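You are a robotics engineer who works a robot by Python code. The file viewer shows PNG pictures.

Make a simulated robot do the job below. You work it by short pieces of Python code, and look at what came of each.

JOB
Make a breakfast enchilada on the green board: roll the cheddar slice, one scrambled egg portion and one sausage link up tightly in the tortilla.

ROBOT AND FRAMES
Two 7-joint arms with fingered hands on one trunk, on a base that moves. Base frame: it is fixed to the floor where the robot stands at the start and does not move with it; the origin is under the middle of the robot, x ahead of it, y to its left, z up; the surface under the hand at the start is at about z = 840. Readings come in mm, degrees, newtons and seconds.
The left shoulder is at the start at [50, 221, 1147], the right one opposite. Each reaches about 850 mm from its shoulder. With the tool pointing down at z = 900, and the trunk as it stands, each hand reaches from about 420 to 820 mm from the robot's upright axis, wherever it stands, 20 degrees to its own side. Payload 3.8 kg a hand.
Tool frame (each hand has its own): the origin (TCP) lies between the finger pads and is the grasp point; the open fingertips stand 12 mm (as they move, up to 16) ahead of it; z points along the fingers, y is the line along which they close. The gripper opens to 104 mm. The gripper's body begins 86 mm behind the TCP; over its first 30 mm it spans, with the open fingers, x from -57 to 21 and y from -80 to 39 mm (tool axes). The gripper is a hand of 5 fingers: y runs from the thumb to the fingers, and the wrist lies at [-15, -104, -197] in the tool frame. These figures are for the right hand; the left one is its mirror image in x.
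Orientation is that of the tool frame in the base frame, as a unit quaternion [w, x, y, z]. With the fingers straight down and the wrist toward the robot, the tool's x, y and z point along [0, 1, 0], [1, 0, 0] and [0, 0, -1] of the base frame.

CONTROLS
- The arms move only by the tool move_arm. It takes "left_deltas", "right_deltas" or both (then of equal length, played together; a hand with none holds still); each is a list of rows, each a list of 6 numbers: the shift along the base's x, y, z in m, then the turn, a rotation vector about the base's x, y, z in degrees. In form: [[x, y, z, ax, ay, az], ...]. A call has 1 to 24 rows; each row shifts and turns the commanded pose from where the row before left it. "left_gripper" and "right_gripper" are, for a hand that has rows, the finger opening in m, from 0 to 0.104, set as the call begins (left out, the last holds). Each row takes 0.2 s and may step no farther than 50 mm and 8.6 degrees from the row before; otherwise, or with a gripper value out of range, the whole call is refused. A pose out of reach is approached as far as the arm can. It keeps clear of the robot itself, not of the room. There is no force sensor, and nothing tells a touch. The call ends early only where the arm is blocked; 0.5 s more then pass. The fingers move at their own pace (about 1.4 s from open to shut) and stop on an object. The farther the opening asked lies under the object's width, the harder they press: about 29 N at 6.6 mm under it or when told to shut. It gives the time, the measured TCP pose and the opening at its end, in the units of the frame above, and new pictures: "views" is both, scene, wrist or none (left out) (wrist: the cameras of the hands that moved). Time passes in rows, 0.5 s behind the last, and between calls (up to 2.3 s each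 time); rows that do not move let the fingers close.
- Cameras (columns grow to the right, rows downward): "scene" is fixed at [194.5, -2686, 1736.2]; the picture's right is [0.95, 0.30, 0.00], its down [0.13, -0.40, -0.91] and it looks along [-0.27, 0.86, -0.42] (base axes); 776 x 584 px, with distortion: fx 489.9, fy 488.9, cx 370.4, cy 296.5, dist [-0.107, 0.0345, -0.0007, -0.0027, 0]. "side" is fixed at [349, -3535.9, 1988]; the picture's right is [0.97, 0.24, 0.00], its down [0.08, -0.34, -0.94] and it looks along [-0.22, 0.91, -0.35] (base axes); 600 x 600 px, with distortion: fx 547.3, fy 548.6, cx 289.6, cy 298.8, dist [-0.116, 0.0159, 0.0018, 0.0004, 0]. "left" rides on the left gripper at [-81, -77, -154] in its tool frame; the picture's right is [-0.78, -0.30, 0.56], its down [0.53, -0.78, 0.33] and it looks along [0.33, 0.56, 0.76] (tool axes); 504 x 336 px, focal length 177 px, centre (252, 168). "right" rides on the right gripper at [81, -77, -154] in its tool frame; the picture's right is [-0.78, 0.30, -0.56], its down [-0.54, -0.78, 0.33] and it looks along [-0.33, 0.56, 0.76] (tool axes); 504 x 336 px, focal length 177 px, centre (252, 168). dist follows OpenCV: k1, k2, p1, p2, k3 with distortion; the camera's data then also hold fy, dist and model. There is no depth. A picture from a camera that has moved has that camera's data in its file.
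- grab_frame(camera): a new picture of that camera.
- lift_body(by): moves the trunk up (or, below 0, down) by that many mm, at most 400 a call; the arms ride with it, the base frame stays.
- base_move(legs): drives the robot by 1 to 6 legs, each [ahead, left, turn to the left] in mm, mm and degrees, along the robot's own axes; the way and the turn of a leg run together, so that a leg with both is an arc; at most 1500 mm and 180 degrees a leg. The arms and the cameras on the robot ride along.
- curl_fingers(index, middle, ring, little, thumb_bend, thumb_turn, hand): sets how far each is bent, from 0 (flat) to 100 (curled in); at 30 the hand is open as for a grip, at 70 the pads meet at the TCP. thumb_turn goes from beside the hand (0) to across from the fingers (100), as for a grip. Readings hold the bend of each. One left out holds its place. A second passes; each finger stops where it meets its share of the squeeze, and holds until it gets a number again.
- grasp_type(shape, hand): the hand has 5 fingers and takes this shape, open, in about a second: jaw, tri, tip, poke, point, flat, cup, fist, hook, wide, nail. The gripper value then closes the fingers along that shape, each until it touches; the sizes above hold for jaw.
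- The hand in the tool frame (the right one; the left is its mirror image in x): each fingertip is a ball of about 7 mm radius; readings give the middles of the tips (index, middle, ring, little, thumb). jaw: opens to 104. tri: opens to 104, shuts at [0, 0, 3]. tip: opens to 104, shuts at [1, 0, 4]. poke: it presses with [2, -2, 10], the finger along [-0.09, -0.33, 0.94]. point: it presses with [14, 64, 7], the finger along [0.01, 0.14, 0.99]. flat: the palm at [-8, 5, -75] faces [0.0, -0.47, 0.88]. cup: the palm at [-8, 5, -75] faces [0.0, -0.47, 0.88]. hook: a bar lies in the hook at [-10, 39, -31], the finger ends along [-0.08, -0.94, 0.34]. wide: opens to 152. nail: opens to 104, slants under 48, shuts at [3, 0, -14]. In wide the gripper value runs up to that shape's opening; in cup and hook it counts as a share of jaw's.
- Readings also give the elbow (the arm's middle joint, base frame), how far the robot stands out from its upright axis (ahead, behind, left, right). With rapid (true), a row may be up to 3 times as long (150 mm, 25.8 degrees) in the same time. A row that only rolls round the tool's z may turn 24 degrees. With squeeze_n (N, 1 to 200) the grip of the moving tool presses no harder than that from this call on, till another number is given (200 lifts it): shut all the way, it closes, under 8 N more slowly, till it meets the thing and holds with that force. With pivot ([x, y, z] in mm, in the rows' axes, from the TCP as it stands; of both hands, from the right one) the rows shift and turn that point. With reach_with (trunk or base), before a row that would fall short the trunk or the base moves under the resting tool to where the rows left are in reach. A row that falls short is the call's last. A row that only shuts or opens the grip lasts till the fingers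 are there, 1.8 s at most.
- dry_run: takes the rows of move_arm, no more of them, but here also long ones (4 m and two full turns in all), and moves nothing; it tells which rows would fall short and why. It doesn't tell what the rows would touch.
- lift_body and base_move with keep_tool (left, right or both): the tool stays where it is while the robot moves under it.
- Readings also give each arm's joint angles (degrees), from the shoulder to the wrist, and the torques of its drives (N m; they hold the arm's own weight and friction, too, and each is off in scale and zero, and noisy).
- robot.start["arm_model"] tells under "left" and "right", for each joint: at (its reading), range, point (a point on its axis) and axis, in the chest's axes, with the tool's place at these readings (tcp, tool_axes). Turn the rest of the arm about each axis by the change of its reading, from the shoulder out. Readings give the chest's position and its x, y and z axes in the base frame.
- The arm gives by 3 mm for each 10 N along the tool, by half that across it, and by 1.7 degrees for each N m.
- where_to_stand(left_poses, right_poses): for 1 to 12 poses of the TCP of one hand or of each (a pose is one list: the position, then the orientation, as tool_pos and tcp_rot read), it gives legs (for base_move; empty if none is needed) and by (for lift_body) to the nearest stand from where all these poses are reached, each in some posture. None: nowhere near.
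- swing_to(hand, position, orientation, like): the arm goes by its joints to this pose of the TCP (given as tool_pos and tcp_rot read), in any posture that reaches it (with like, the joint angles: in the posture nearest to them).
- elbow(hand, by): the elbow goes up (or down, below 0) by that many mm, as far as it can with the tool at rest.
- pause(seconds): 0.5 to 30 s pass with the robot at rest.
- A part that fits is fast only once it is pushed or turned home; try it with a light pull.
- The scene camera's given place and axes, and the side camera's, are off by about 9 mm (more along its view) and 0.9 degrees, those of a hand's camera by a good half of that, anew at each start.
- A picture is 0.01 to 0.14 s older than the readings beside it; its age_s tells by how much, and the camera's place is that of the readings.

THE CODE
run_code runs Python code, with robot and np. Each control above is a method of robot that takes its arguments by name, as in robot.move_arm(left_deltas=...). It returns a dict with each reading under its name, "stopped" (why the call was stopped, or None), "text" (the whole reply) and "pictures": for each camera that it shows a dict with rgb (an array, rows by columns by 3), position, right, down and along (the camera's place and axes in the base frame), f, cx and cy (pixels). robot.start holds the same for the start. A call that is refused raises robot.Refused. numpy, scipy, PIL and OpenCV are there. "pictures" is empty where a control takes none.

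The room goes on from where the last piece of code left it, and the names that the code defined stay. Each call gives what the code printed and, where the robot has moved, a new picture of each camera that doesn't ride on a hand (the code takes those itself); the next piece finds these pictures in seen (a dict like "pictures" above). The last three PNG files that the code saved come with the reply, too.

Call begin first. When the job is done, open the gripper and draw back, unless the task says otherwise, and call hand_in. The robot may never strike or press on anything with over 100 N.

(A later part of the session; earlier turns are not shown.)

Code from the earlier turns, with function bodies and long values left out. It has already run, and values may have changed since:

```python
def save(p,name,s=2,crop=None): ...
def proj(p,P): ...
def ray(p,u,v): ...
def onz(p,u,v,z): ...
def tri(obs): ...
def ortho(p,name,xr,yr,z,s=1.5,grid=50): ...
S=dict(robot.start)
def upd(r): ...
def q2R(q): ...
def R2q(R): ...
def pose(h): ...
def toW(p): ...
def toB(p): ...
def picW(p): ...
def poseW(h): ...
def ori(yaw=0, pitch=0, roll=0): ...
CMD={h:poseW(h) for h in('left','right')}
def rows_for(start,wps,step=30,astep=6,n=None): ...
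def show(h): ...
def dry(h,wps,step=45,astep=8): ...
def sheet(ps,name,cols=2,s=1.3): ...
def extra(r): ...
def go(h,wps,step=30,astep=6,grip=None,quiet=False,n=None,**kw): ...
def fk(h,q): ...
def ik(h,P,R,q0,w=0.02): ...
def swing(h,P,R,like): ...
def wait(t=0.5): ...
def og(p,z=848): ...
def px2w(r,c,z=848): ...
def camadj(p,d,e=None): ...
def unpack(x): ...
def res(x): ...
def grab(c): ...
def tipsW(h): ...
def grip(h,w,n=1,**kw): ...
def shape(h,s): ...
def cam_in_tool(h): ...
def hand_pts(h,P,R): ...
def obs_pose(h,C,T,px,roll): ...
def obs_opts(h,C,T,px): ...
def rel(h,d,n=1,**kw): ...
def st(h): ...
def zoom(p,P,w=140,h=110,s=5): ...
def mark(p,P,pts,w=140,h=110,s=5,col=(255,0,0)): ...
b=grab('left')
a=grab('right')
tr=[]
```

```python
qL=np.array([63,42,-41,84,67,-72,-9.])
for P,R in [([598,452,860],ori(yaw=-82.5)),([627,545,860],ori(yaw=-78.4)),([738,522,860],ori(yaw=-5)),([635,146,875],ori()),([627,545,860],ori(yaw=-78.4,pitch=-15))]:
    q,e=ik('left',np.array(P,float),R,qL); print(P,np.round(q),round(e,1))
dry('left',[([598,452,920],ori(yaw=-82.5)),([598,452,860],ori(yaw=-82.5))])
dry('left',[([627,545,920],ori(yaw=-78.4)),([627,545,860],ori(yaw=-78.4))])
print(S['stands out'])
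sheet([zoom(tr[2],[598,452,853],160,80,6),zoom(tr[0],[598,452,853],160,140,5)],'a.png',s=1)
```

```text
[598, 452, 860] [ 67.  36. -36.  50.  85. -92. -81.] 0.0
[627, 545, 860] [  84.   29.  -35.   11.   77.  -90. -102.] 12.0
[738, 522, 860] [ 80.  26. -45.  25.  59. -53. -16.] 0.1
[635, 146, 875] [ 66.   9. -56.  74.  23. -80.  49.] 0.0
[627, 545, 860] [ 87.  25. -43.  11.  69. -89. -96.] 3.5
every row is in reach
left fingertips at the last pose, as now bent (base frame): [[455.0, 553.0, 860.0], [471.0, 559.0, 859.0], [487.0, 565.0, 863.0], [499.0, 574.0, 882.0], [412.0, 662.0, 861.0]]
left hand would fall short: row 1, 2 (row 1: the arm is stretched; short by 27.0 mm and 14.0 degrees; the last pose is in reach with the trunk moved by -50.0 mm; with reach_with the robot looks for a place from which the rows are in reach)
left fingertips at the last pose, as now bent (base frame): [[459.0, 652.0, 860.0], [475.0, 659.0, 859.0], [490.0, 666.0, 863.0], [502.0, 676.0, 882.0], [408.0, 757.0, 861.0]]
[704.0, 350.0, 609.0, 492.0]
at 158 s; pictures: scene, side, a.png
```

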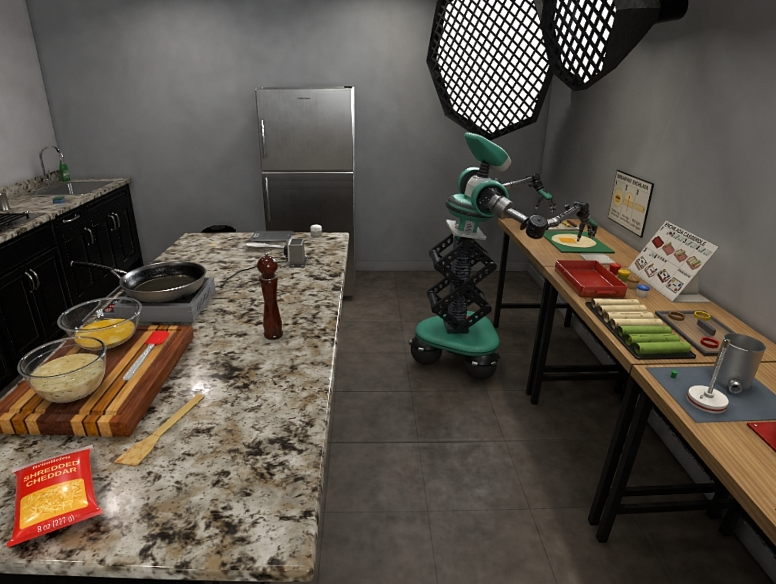

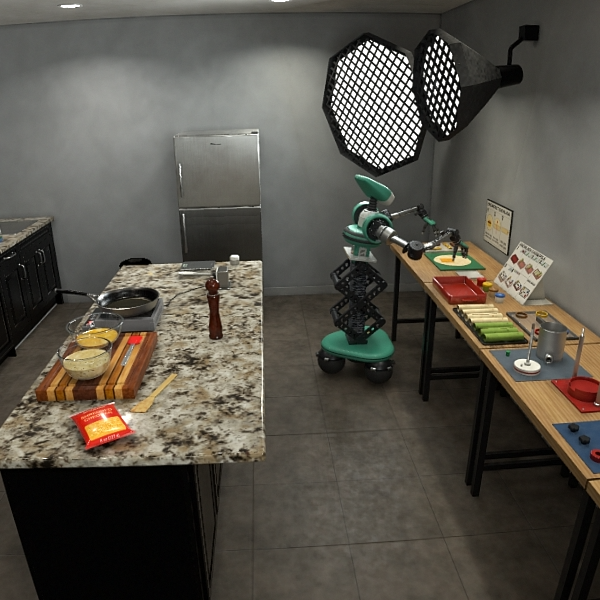

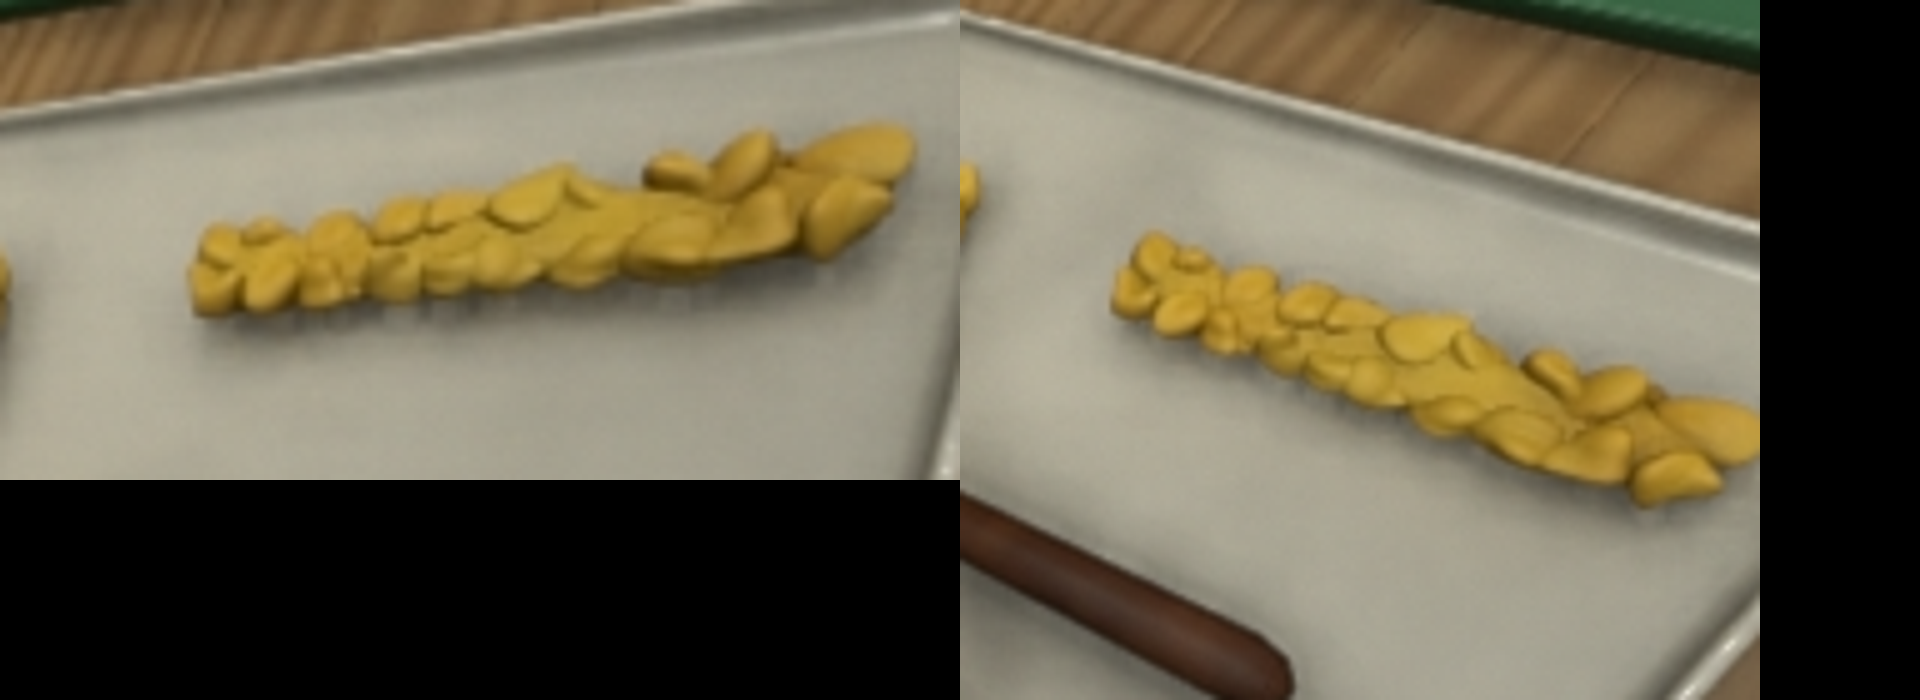

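```python
shape('left','tri'); grip('left',52,squeeze_n=20)
Re=ori(yaw=-82.5)
go('left',([598,452,920],Re),step=40,astep=8)
go('left',([598,452,875],Re),step=15); st('left')
def settle(h,P,it=2,tol=0.8):
    # shift the command so that the measured TCP is at P
    for i in range(it):
        e=np.array(P,float)-poseW(h)[0]
        if np.abs(e).max()<tol: break
        rel(h,np.clip(e,-4,4)*0.8)
settle('left',[598,452,875]); st('left')
a=grab('left')
sheet([mark(a,[598,452,855],list(a['tips'])+[[598,452,853]],200,180,4)],'a.png',s=1,cols=1)
```

```text
left pos [596.8 451.3 920.2] err [-1.2 -0.7  0.2] rot err [ 0.1  0.1 -0.3] grip 51.4 q [71.2, 37.2, -35.0, 52.8, 86.2, -97.1, -76.1] elb [ 277.  534. 1058.]
left pos [596.6 451.9 876.4] err [-1.4 -0.1  1.4] rot err [ 0.   0.2 -0.2] grip 51.5 q [67.6, 36.2, -35.0, 50.8, 85.3, -93.6, -79.6] elb [ 273.  529. 1044.]
cmd [598. 452. 875.] pos [596.6 451.9 876.4] w 51.5 tipz [865.9 865.  924.2 931.5 866.4] tq [14.12, 3.97, 3.98, 3.05, 0.9, 0.15, 0.14]
cmd [599.2 452.3 872.2] pos [598.7 450.9 875.3] w 51.8 tipz [864.7 863.9 923.2 930.5 865.4] tq [13.63, 3.09, 3.88, 3.52, 0.82, 0.3, 0.06]
at 165 s; pictures: scene, side, a.png
```

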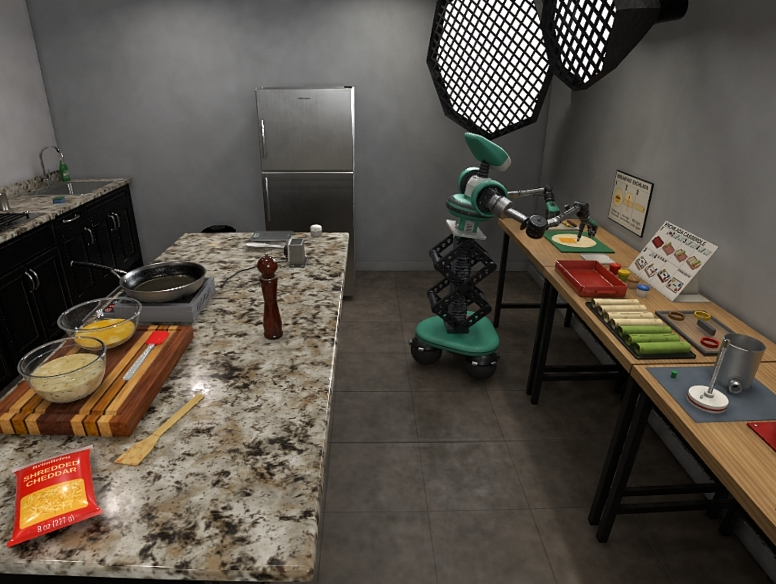

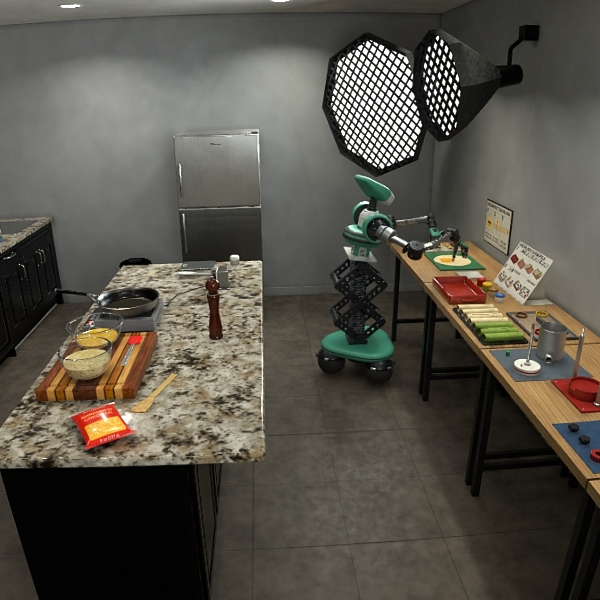

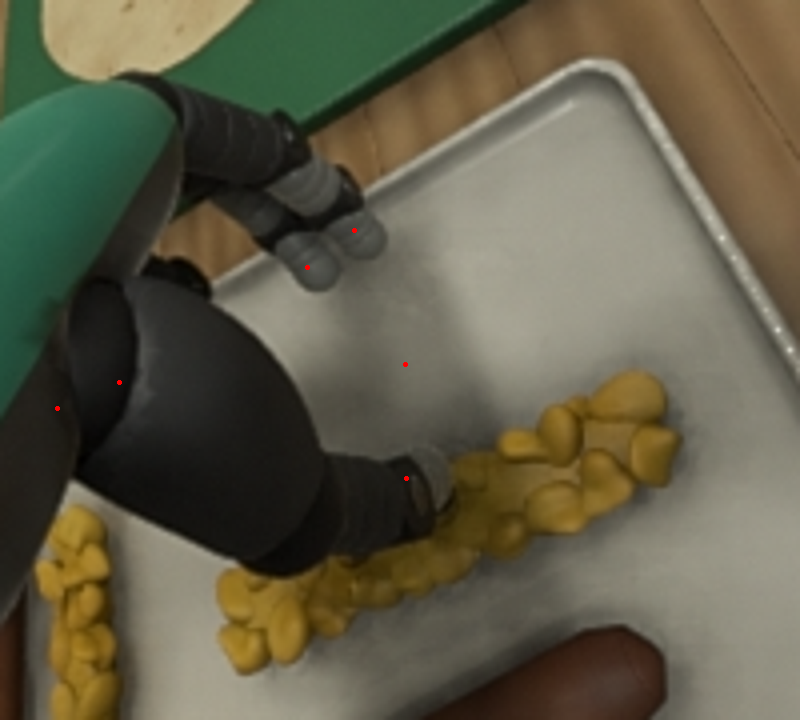

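```python
b=grab('right')
sheet([ortho(p,None,(490,840),(370,630),853,2,grid=20) for p in (tr[2],a)],'b.png',cols=2,s=1)
save(a,'a.png',2)
print(a['position'],a['tool'][0])
```

```text
[ 511.58818824  516.11183399 1023.93922827] [598.66046066 450.87043909 875.3       ]
at 165 s; pictures: b.png, a.png
```

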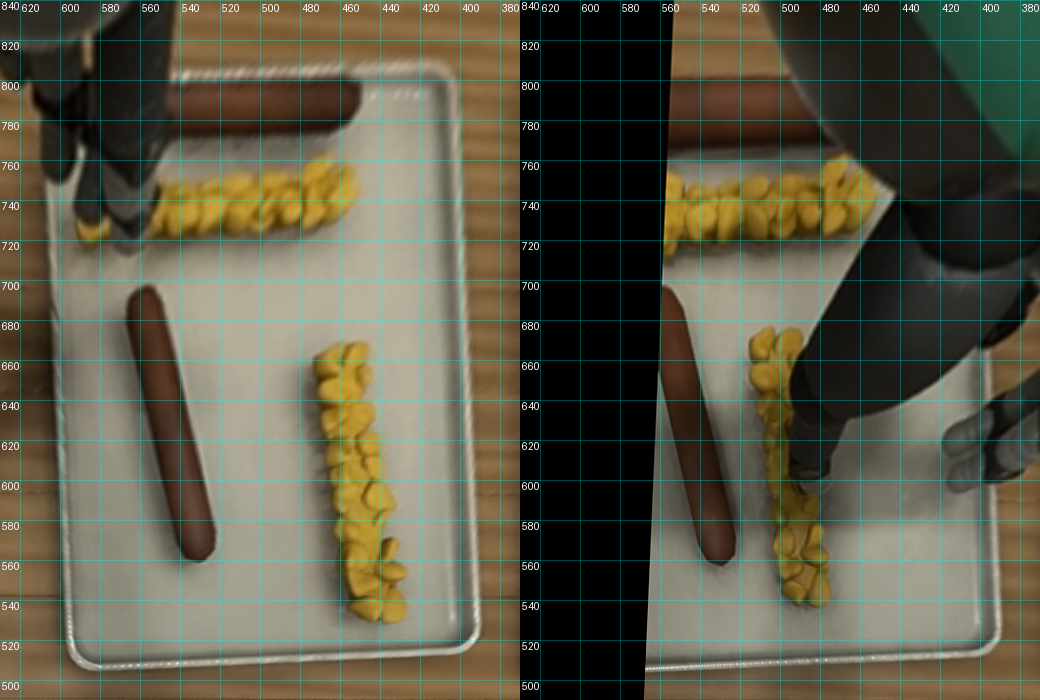

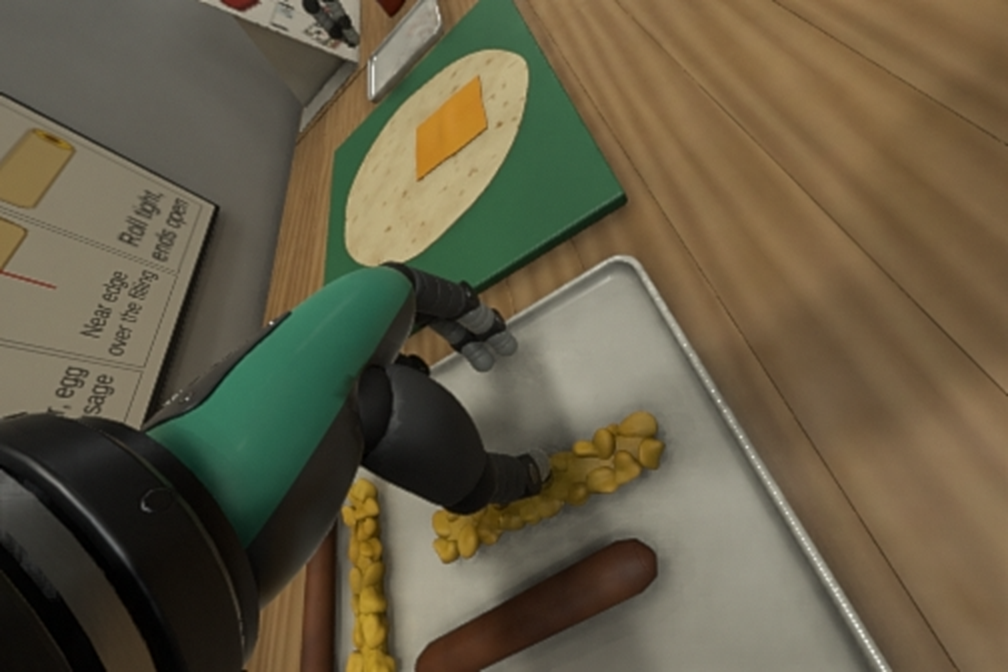

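```python
wait(1.5); a2=grab('left')
rel('left',[0,0,30],n=3); wait(1); a3=grab('left')
sheet([ortho(p,None,(490,840),(370,630),853,2,grid=20) for p in (a2,a3)],'b.png',cols=2,s=1)
sheet([zoom(p,[605,497,853],180,120,4.5) for p in (a2,a3)],'a.png',s=1)
```

```text
at 168 s; pictures: scene, side, b.png, a.png
```

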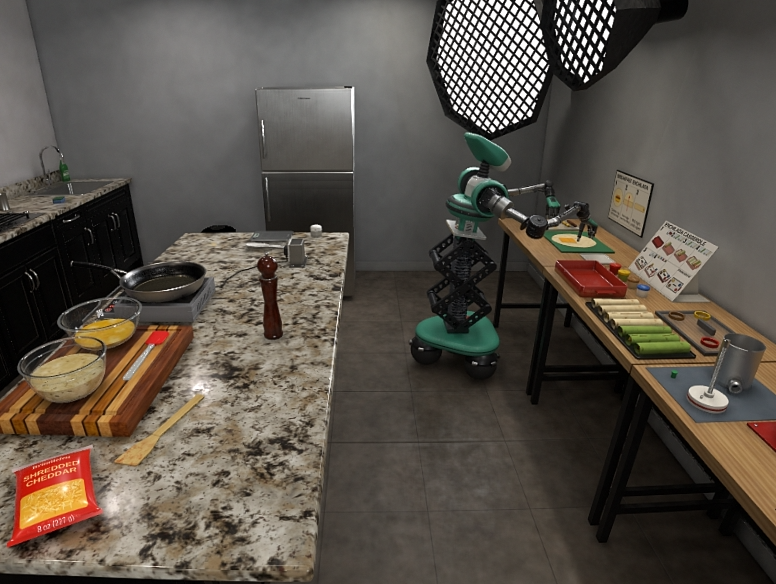

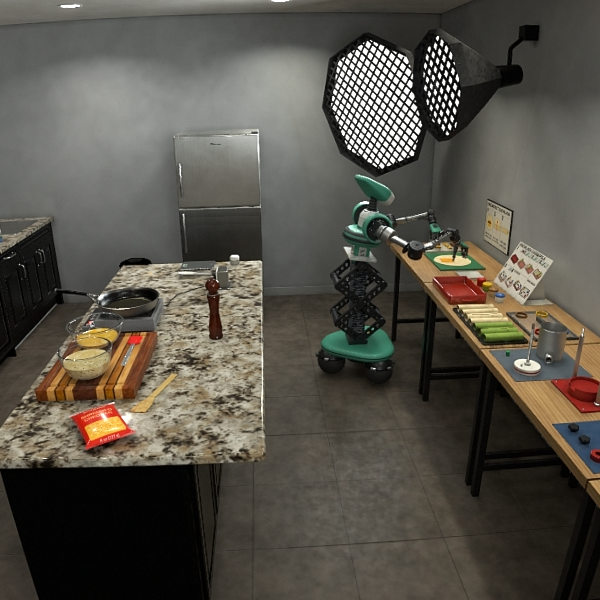

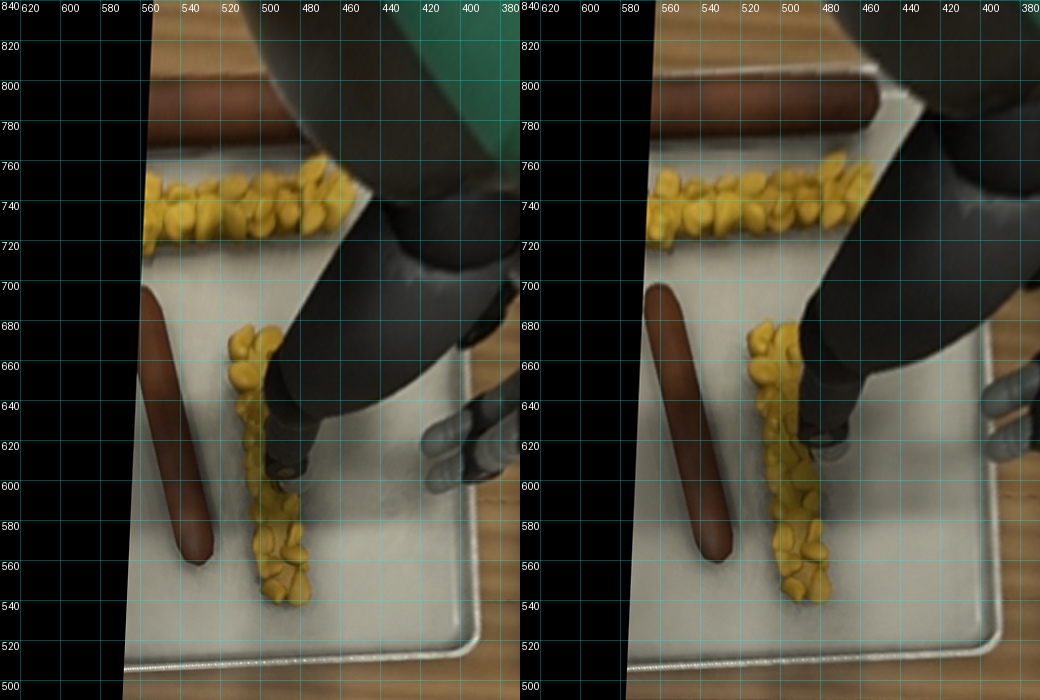

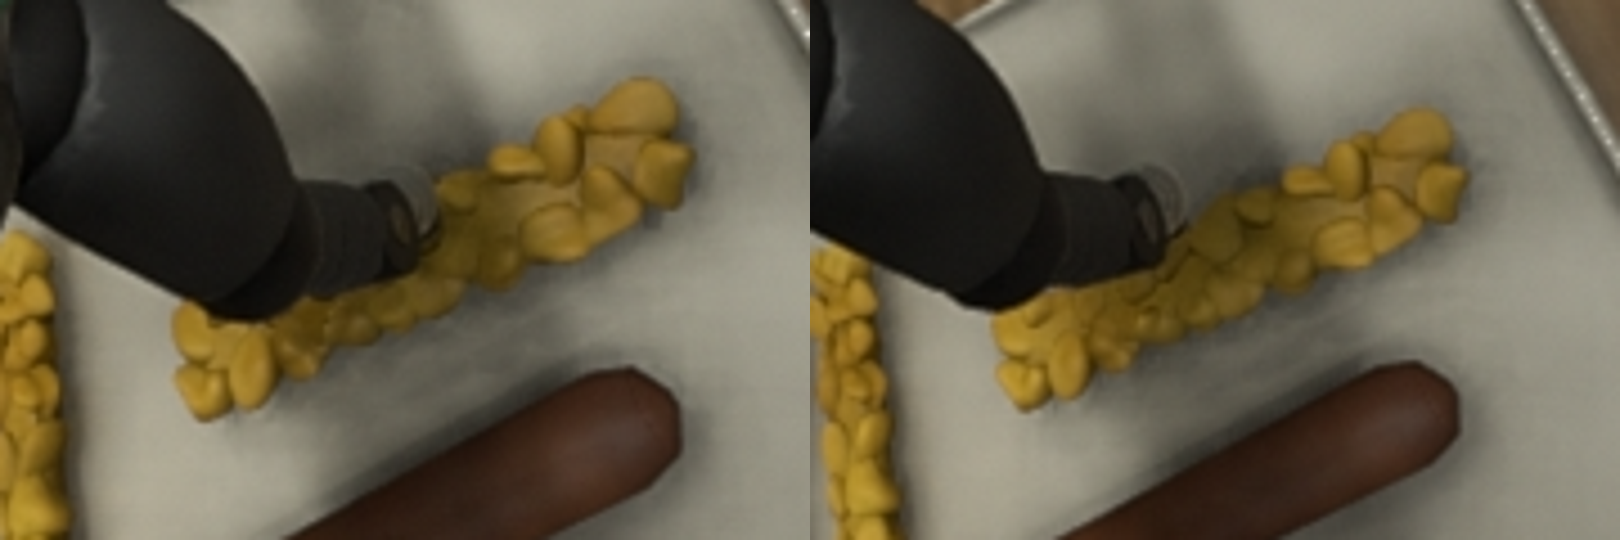

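```python
r=upd(robot.lift_body(by=-60,keep_tool='both')); print(extra(r),S['chest position'],S['trunk travel left (down, up)'])
for h in CMD: CMD[h]=(poseW(h)[0],CMD[h][1])
show('left');show('right')
Re=ori(yaw=-83)
go('left',([608,495.5,900],Re),step=20,grip=36)
go('left',([608,495.5,878],Re),step=10); settle('left',[608,495.5,878]); st('left')
a=grab('left')
sheet([mark(a,[608,495,855],list(a['tips'])+[[608,495.5,853]],200,180,4),ortho(a,None,(490,840),(370,630),853,2,grid=20)],'a.png',s=1)
```

```text
[] [-13.1, 151.0, 1090.9] [-165.0, 291.0]
left pos [597.5 449.8 906.1] err [0. 0. 0.] rot err [ 0.   0.1 -0.2] grip 51.3 q [75.6, 41.3, -32.8, 62.8, 89.1, -100.9, -68.5] elb [ 289.  552. 1005.]
right pos [621.3 -51.9 928.9] err [0. 0. 0.] rot err [ 0.  -0.2 -0. ] grip 96.5 q [76.3, 47.4, -47.0, 93.4, 68.7, -76.1, 5.7] elb [ 271. -273. 1008.]
left pos [605.9 495.2 899.4] err [-2.1 -0.3 -0.6] rot err [-0.2  0.1 -0.1] grip 33.5 q [80.3, 40.4, -33.5, 49.7, 86.9, -103.4, -78.6] elb [ 293.  546. 1015.]
left pos [607.6 494.7 877.2] err [-0.4 -0.8 -0.8] rot err [-0.1  0.1 -0.1] grip 34.9 q [77.7, 40.4, -33.3, 50.2, 86.7, -101.5, -79.8] elb [ 292.  547. 1005.]
cmd [608.2 496.9 878.4] pos [607.  497.6 877.8] w 34.9 tipz [867.2 866.6 925.9 932.2 867.8] tq [15.2, 3.07, 4.13, 2.93, 0.89, 0.03, 0.06]
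at 173 s; pictures: scene, side, a.png
```

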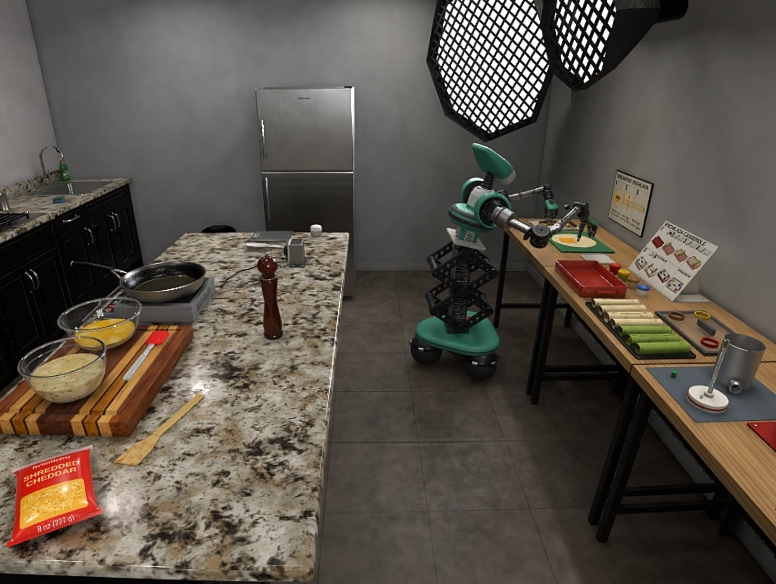

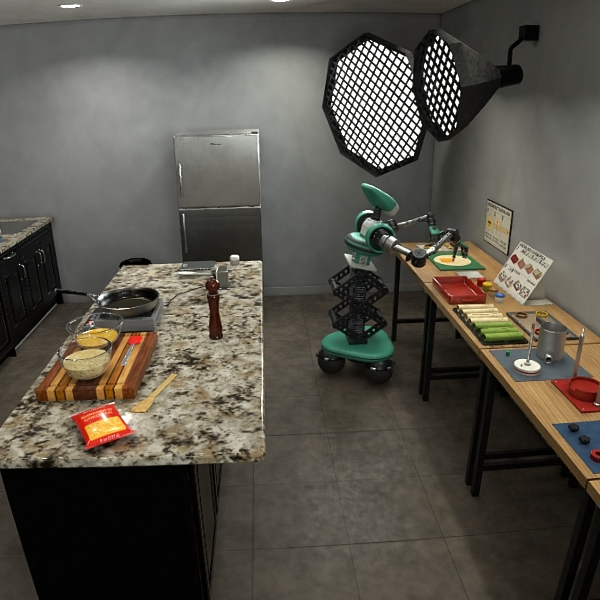

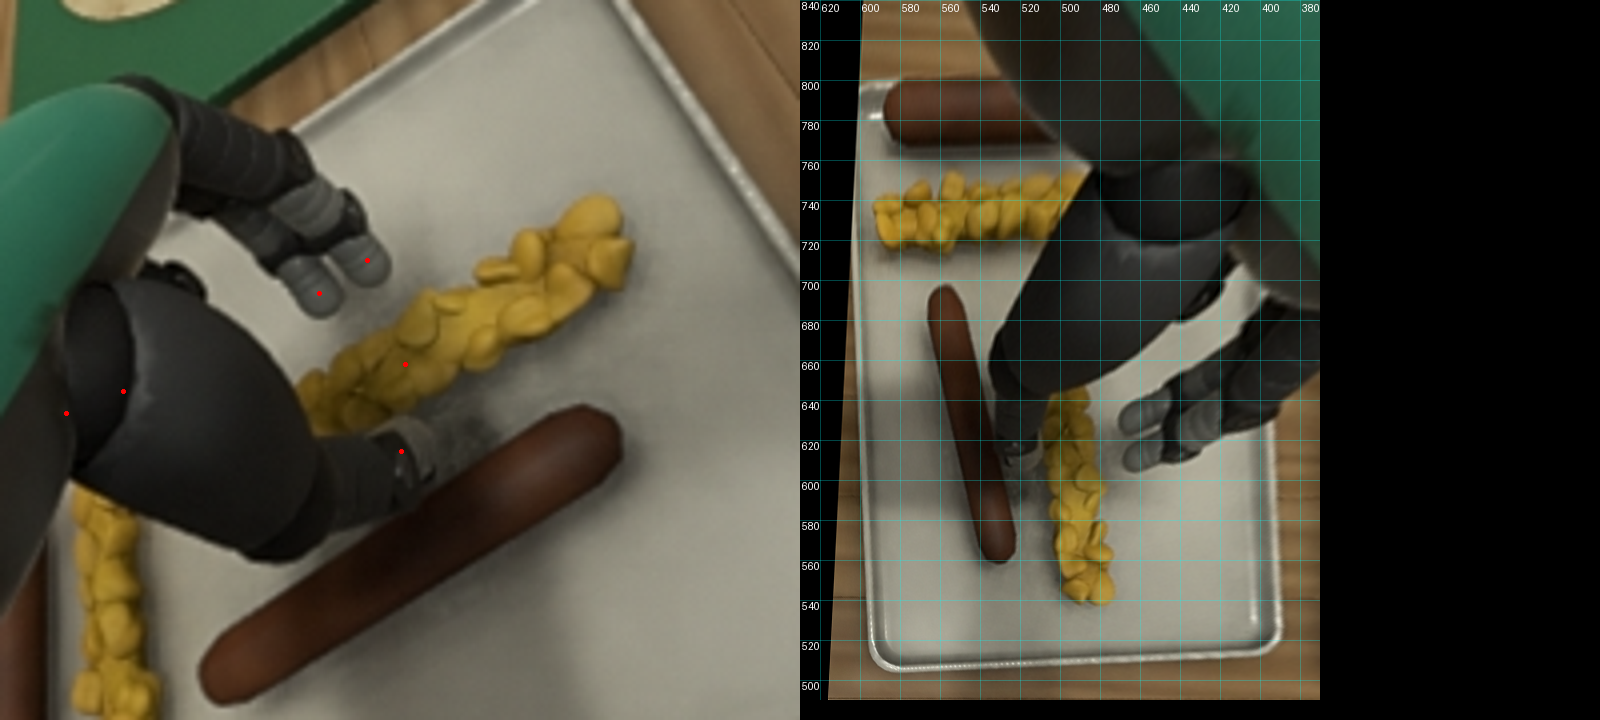

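```python
rel('left',[0,-3,-12],n=3); st('left')
rel('left',[0,0,-7],n=3); st('left')
z=poseW('left')[0][2]
rel('left',[0,0,857-z]); st('left')
ims=[grab('left')]
grip('left',0,squeeze_n=4); wait(1); st('left'); ims.append(grab('left'))
rel('left',[0,0,20],n=5); st('left'); ims.append(grab('left'))
sheet([mark(q,q['tool'][0],q['tips'],180,160,3.3) for q in ims],'a.png',s=1,cols=3)
```

```text
cmd [608.2 493.9 866.4] pos [608.7 494.3 864.9] w 34.9 tipz [854.3 853.7 913.  919.2 854.9] tq [15.24, 3.55, 4.18, 3.1, 0.88, 0.15, 0.08]
cmd [608.2 493.9 859.4] pos [608.9 493.  859. ] w 34.9 tipz [848.4 847.9 907.1 913.4 848.9] tq [14.56, 4.05, 4.46, 4.03, 0.97, 0.09, 0.14]
cmd [608.2 493.9 857.4] pos [608.9 493.6 856.8] w 34.9 tipz [846.3 845.7 904.9 911.1 846.7] tq [14.93, 3.96, 3.71, 2.88, 0.64, 0.08, 0.01]
cmd [608.2 493.9 857.4] pos [608.9 493.5 856.5] w 27.0 tipz [846.  846.7 911.4 917.5 845.9] tq [14.45, 4.29, 3.72, 3.09, 0.62, 0.1, 0.09]
cmd [608.2 493.9 877.4] pos [609.4 494.  877.3] w 26.7 tipz [866.8 867.5 932.2 938.3 866.7] tq [15.27, 3.16, 3.99, 3.13, 0.93, 0.02, 0.18]
at 178 s; pictures: scene, side, a.png
```

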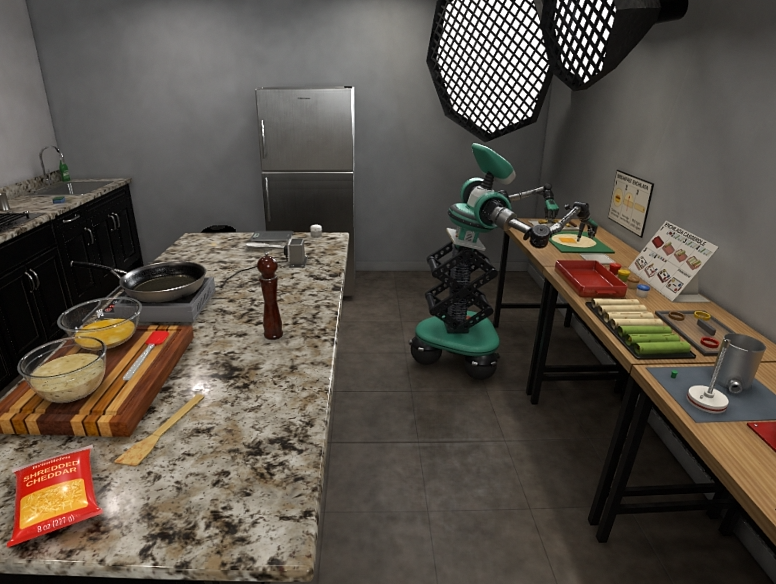

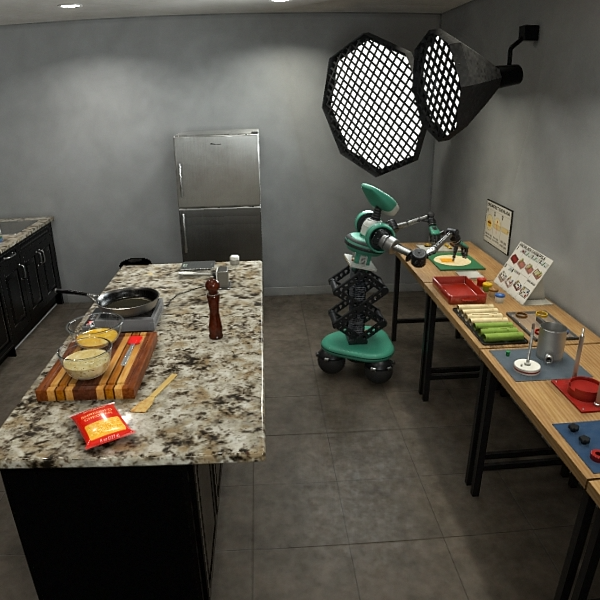

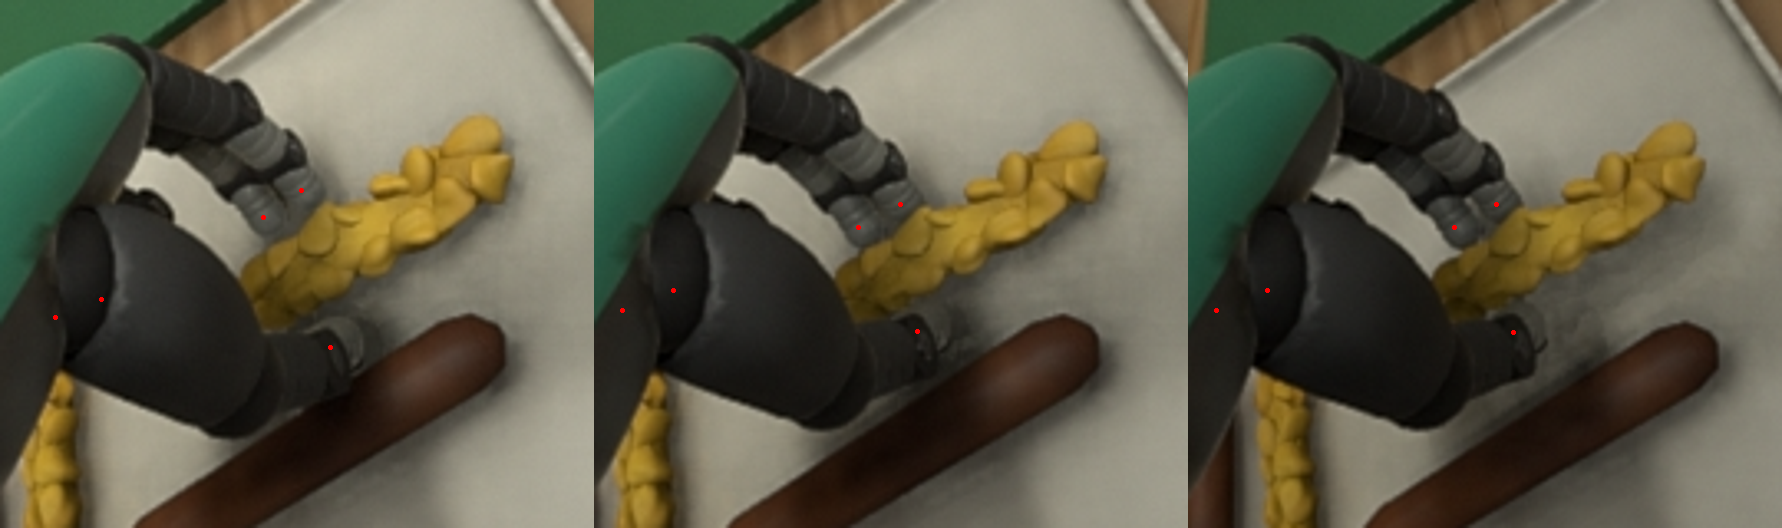

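```python
rel('left',[0,0,35],n=4)
go('left',([625,330,915],ori(yaw=-35)),step=15,astep=4)
go('left',([634,146,910],ori(yaw=0)),step=15,astep=4)
go('left',([634,146,882],ori(yaw=0)),step=7); settle('left',[634,146,882]); st('left')
a=grab('left');b=grab('right')
sheet([mark(q,poseW('left')[0]-[0,0,10],a['tips'],200,170,4) for q in (a,b)],'a.png',s=1)
sheet([ortho(q,None,(500,790),(0,290),874,2.5,grid=20) for q in (a,b)],'b.png',s=1)
```

```text
left pos [625.5 328.  914.4] err [ 0.5 -2.  -0.6] rot err [ 0.  -0.5 -0.1] grip 26.4 q [69.4, 38.9, -36.7, 91.3, 63.0, -80.9, -2.1] elb [283. 540. 971.]
left pos [634.7 143.5 911. ] err [ 0.7 -2.5  1. ] rot err [-0.1 -0.4 -0.3] grip 26.3 q [78.6, 10.6, -53.0, 83.2, 28.8, -93.0, 49.1] elb [347. 400. 975.]
left pos [635.  143.5 882.3] err [ 1.  -2.5  0.3] rot err [-0.  -0.3 -0.3] grip 26.5 q [75.7, 11.2, -54.1, 83.4, 27.2, -90.4, 49.8] elb [338. 404. 966.]
cmd [633.9 147.4 881.1] pos [633.4 145.5 881.1] w 26.5 tipz [870.6 870.7 937.7 942.2 870.5] tq [15.05, -0.87, 5.72, 3.4, -0.49, 0.4, 0.12]
at 189 s; pictures: scene, side, a.png, b.png
```

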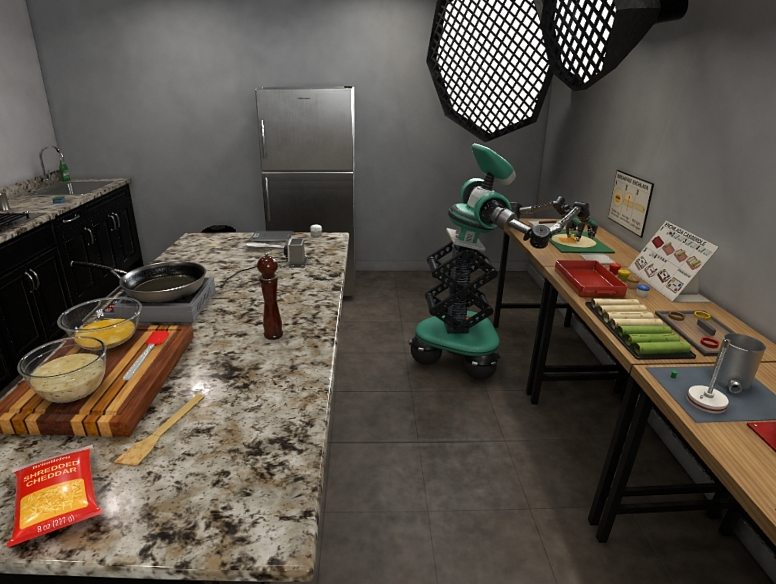

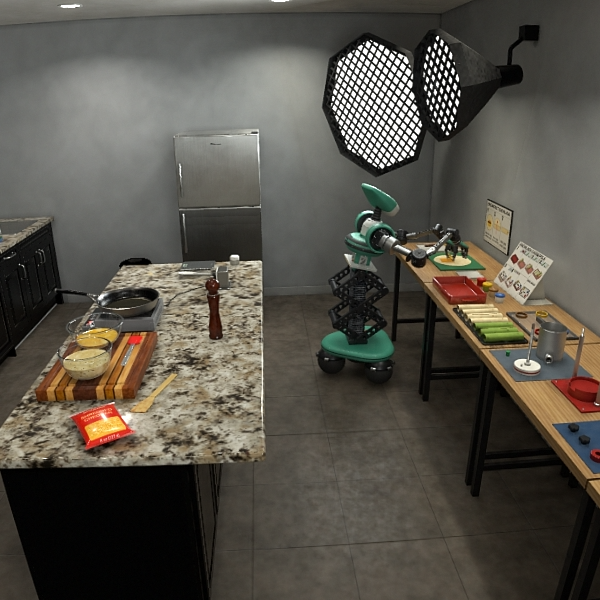

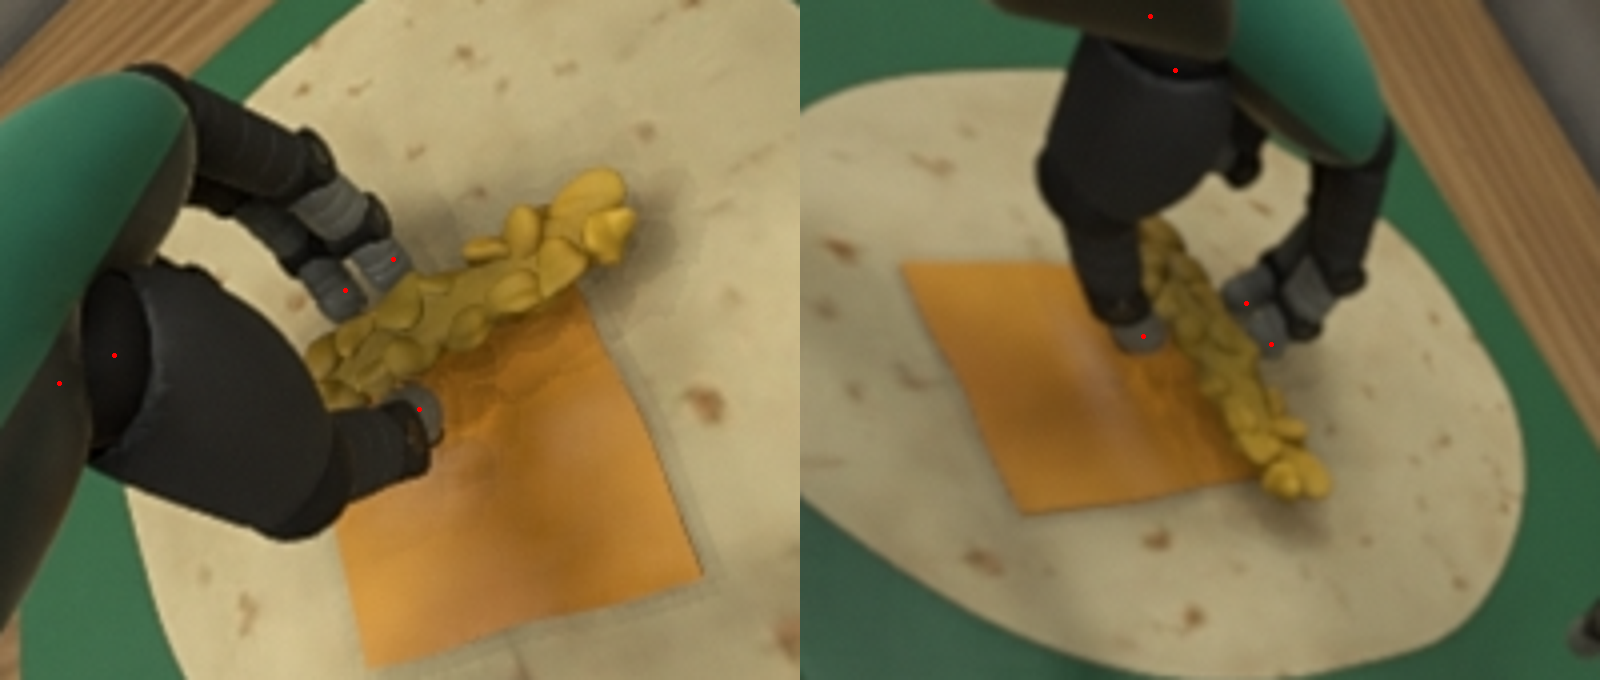

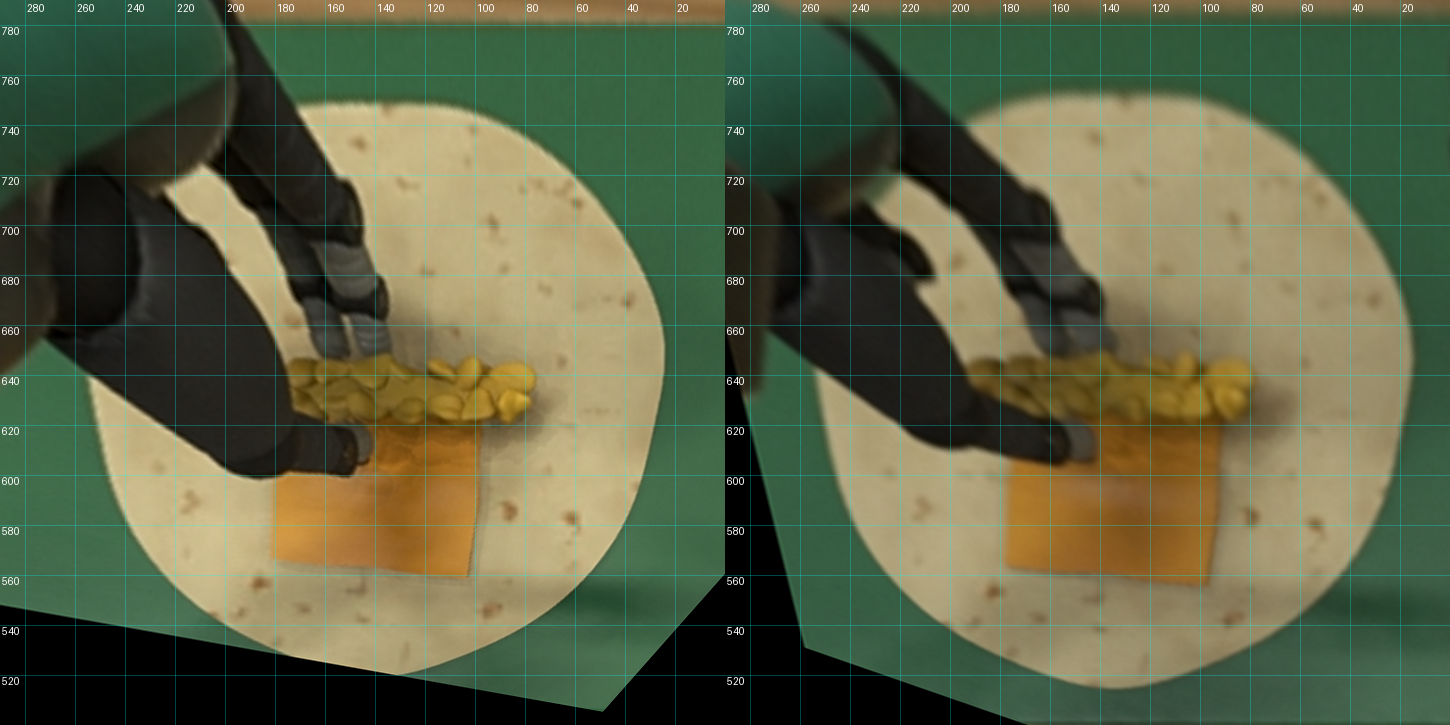

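```python
rel('left',[0,0,-8],n=3); st('left')
rel('left',[0,0,-3],n=2); st('left')
z=poseW('left')[0][2]
if z>869.3: rel('left',[0,0,868.7-z]); st('left')
grip('left',44,squeeze_n=20); st('left')
rel('left',[0,0,45],n=5)
go('left',([610,330,925],ori(yaw=-35)),step=30); wait()
a=grab('left');b=grab('right')
sheet([zoom(q,[634,146,865],200,170,4) for q in (a,b)],'a.png',s=1)
sheet([ortho(q,None,(500,790),(0,290),865,2.5,grid=20) for q in (a,b)],'b.png',s=1)
```

```text
cmd [633.9 147.4 873.1] pos [634.4 146.8 873.8] w 26.5 tipz [863.3 863.4 930.4 934.9 863.2] tq [15.18, -1.68, 5.42, 3.36, -0.54, 0.49, 0.06]
cmd [633.9 147.4 870.1] pos [633.1 146.  869.4] w 26.5 tipz [858.9 859.  926.  930.5 858.8] tq [14.93, -0.88, 5.48, 3.71, -0.52, 0.56, 0.15]
cmd [633.9 147.4 869.4] pos [633.  146.2 869.5] w 26.5 tipz [859.1 859.1 926.1 930.6 858.9] tq [15.31, -0.68, 5.86, 2.82, -0.48, 0.45, 0.17]
cmd [633.9 147.4 869.4] pos [631.4 145.8 870.8] w 44.4 tipz [860.4 860.2 919.6 925.7 860.3] tq [14.92, -1.77, 5.52, 3.07, -0.42, 0.45, 0.1]
left pos [608.8 327.1 924.8] err [-1.2 -2.9 -0.2] rot err [ 0.  -0.4 -0.4] grip 44.3 q [68.2, 40.0, -34.9, 95.4, 63.4, -83.2, -0.4] elb [279. 546. 967.]
at 196 s; pictures: scene, side, a.png, b.png
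```

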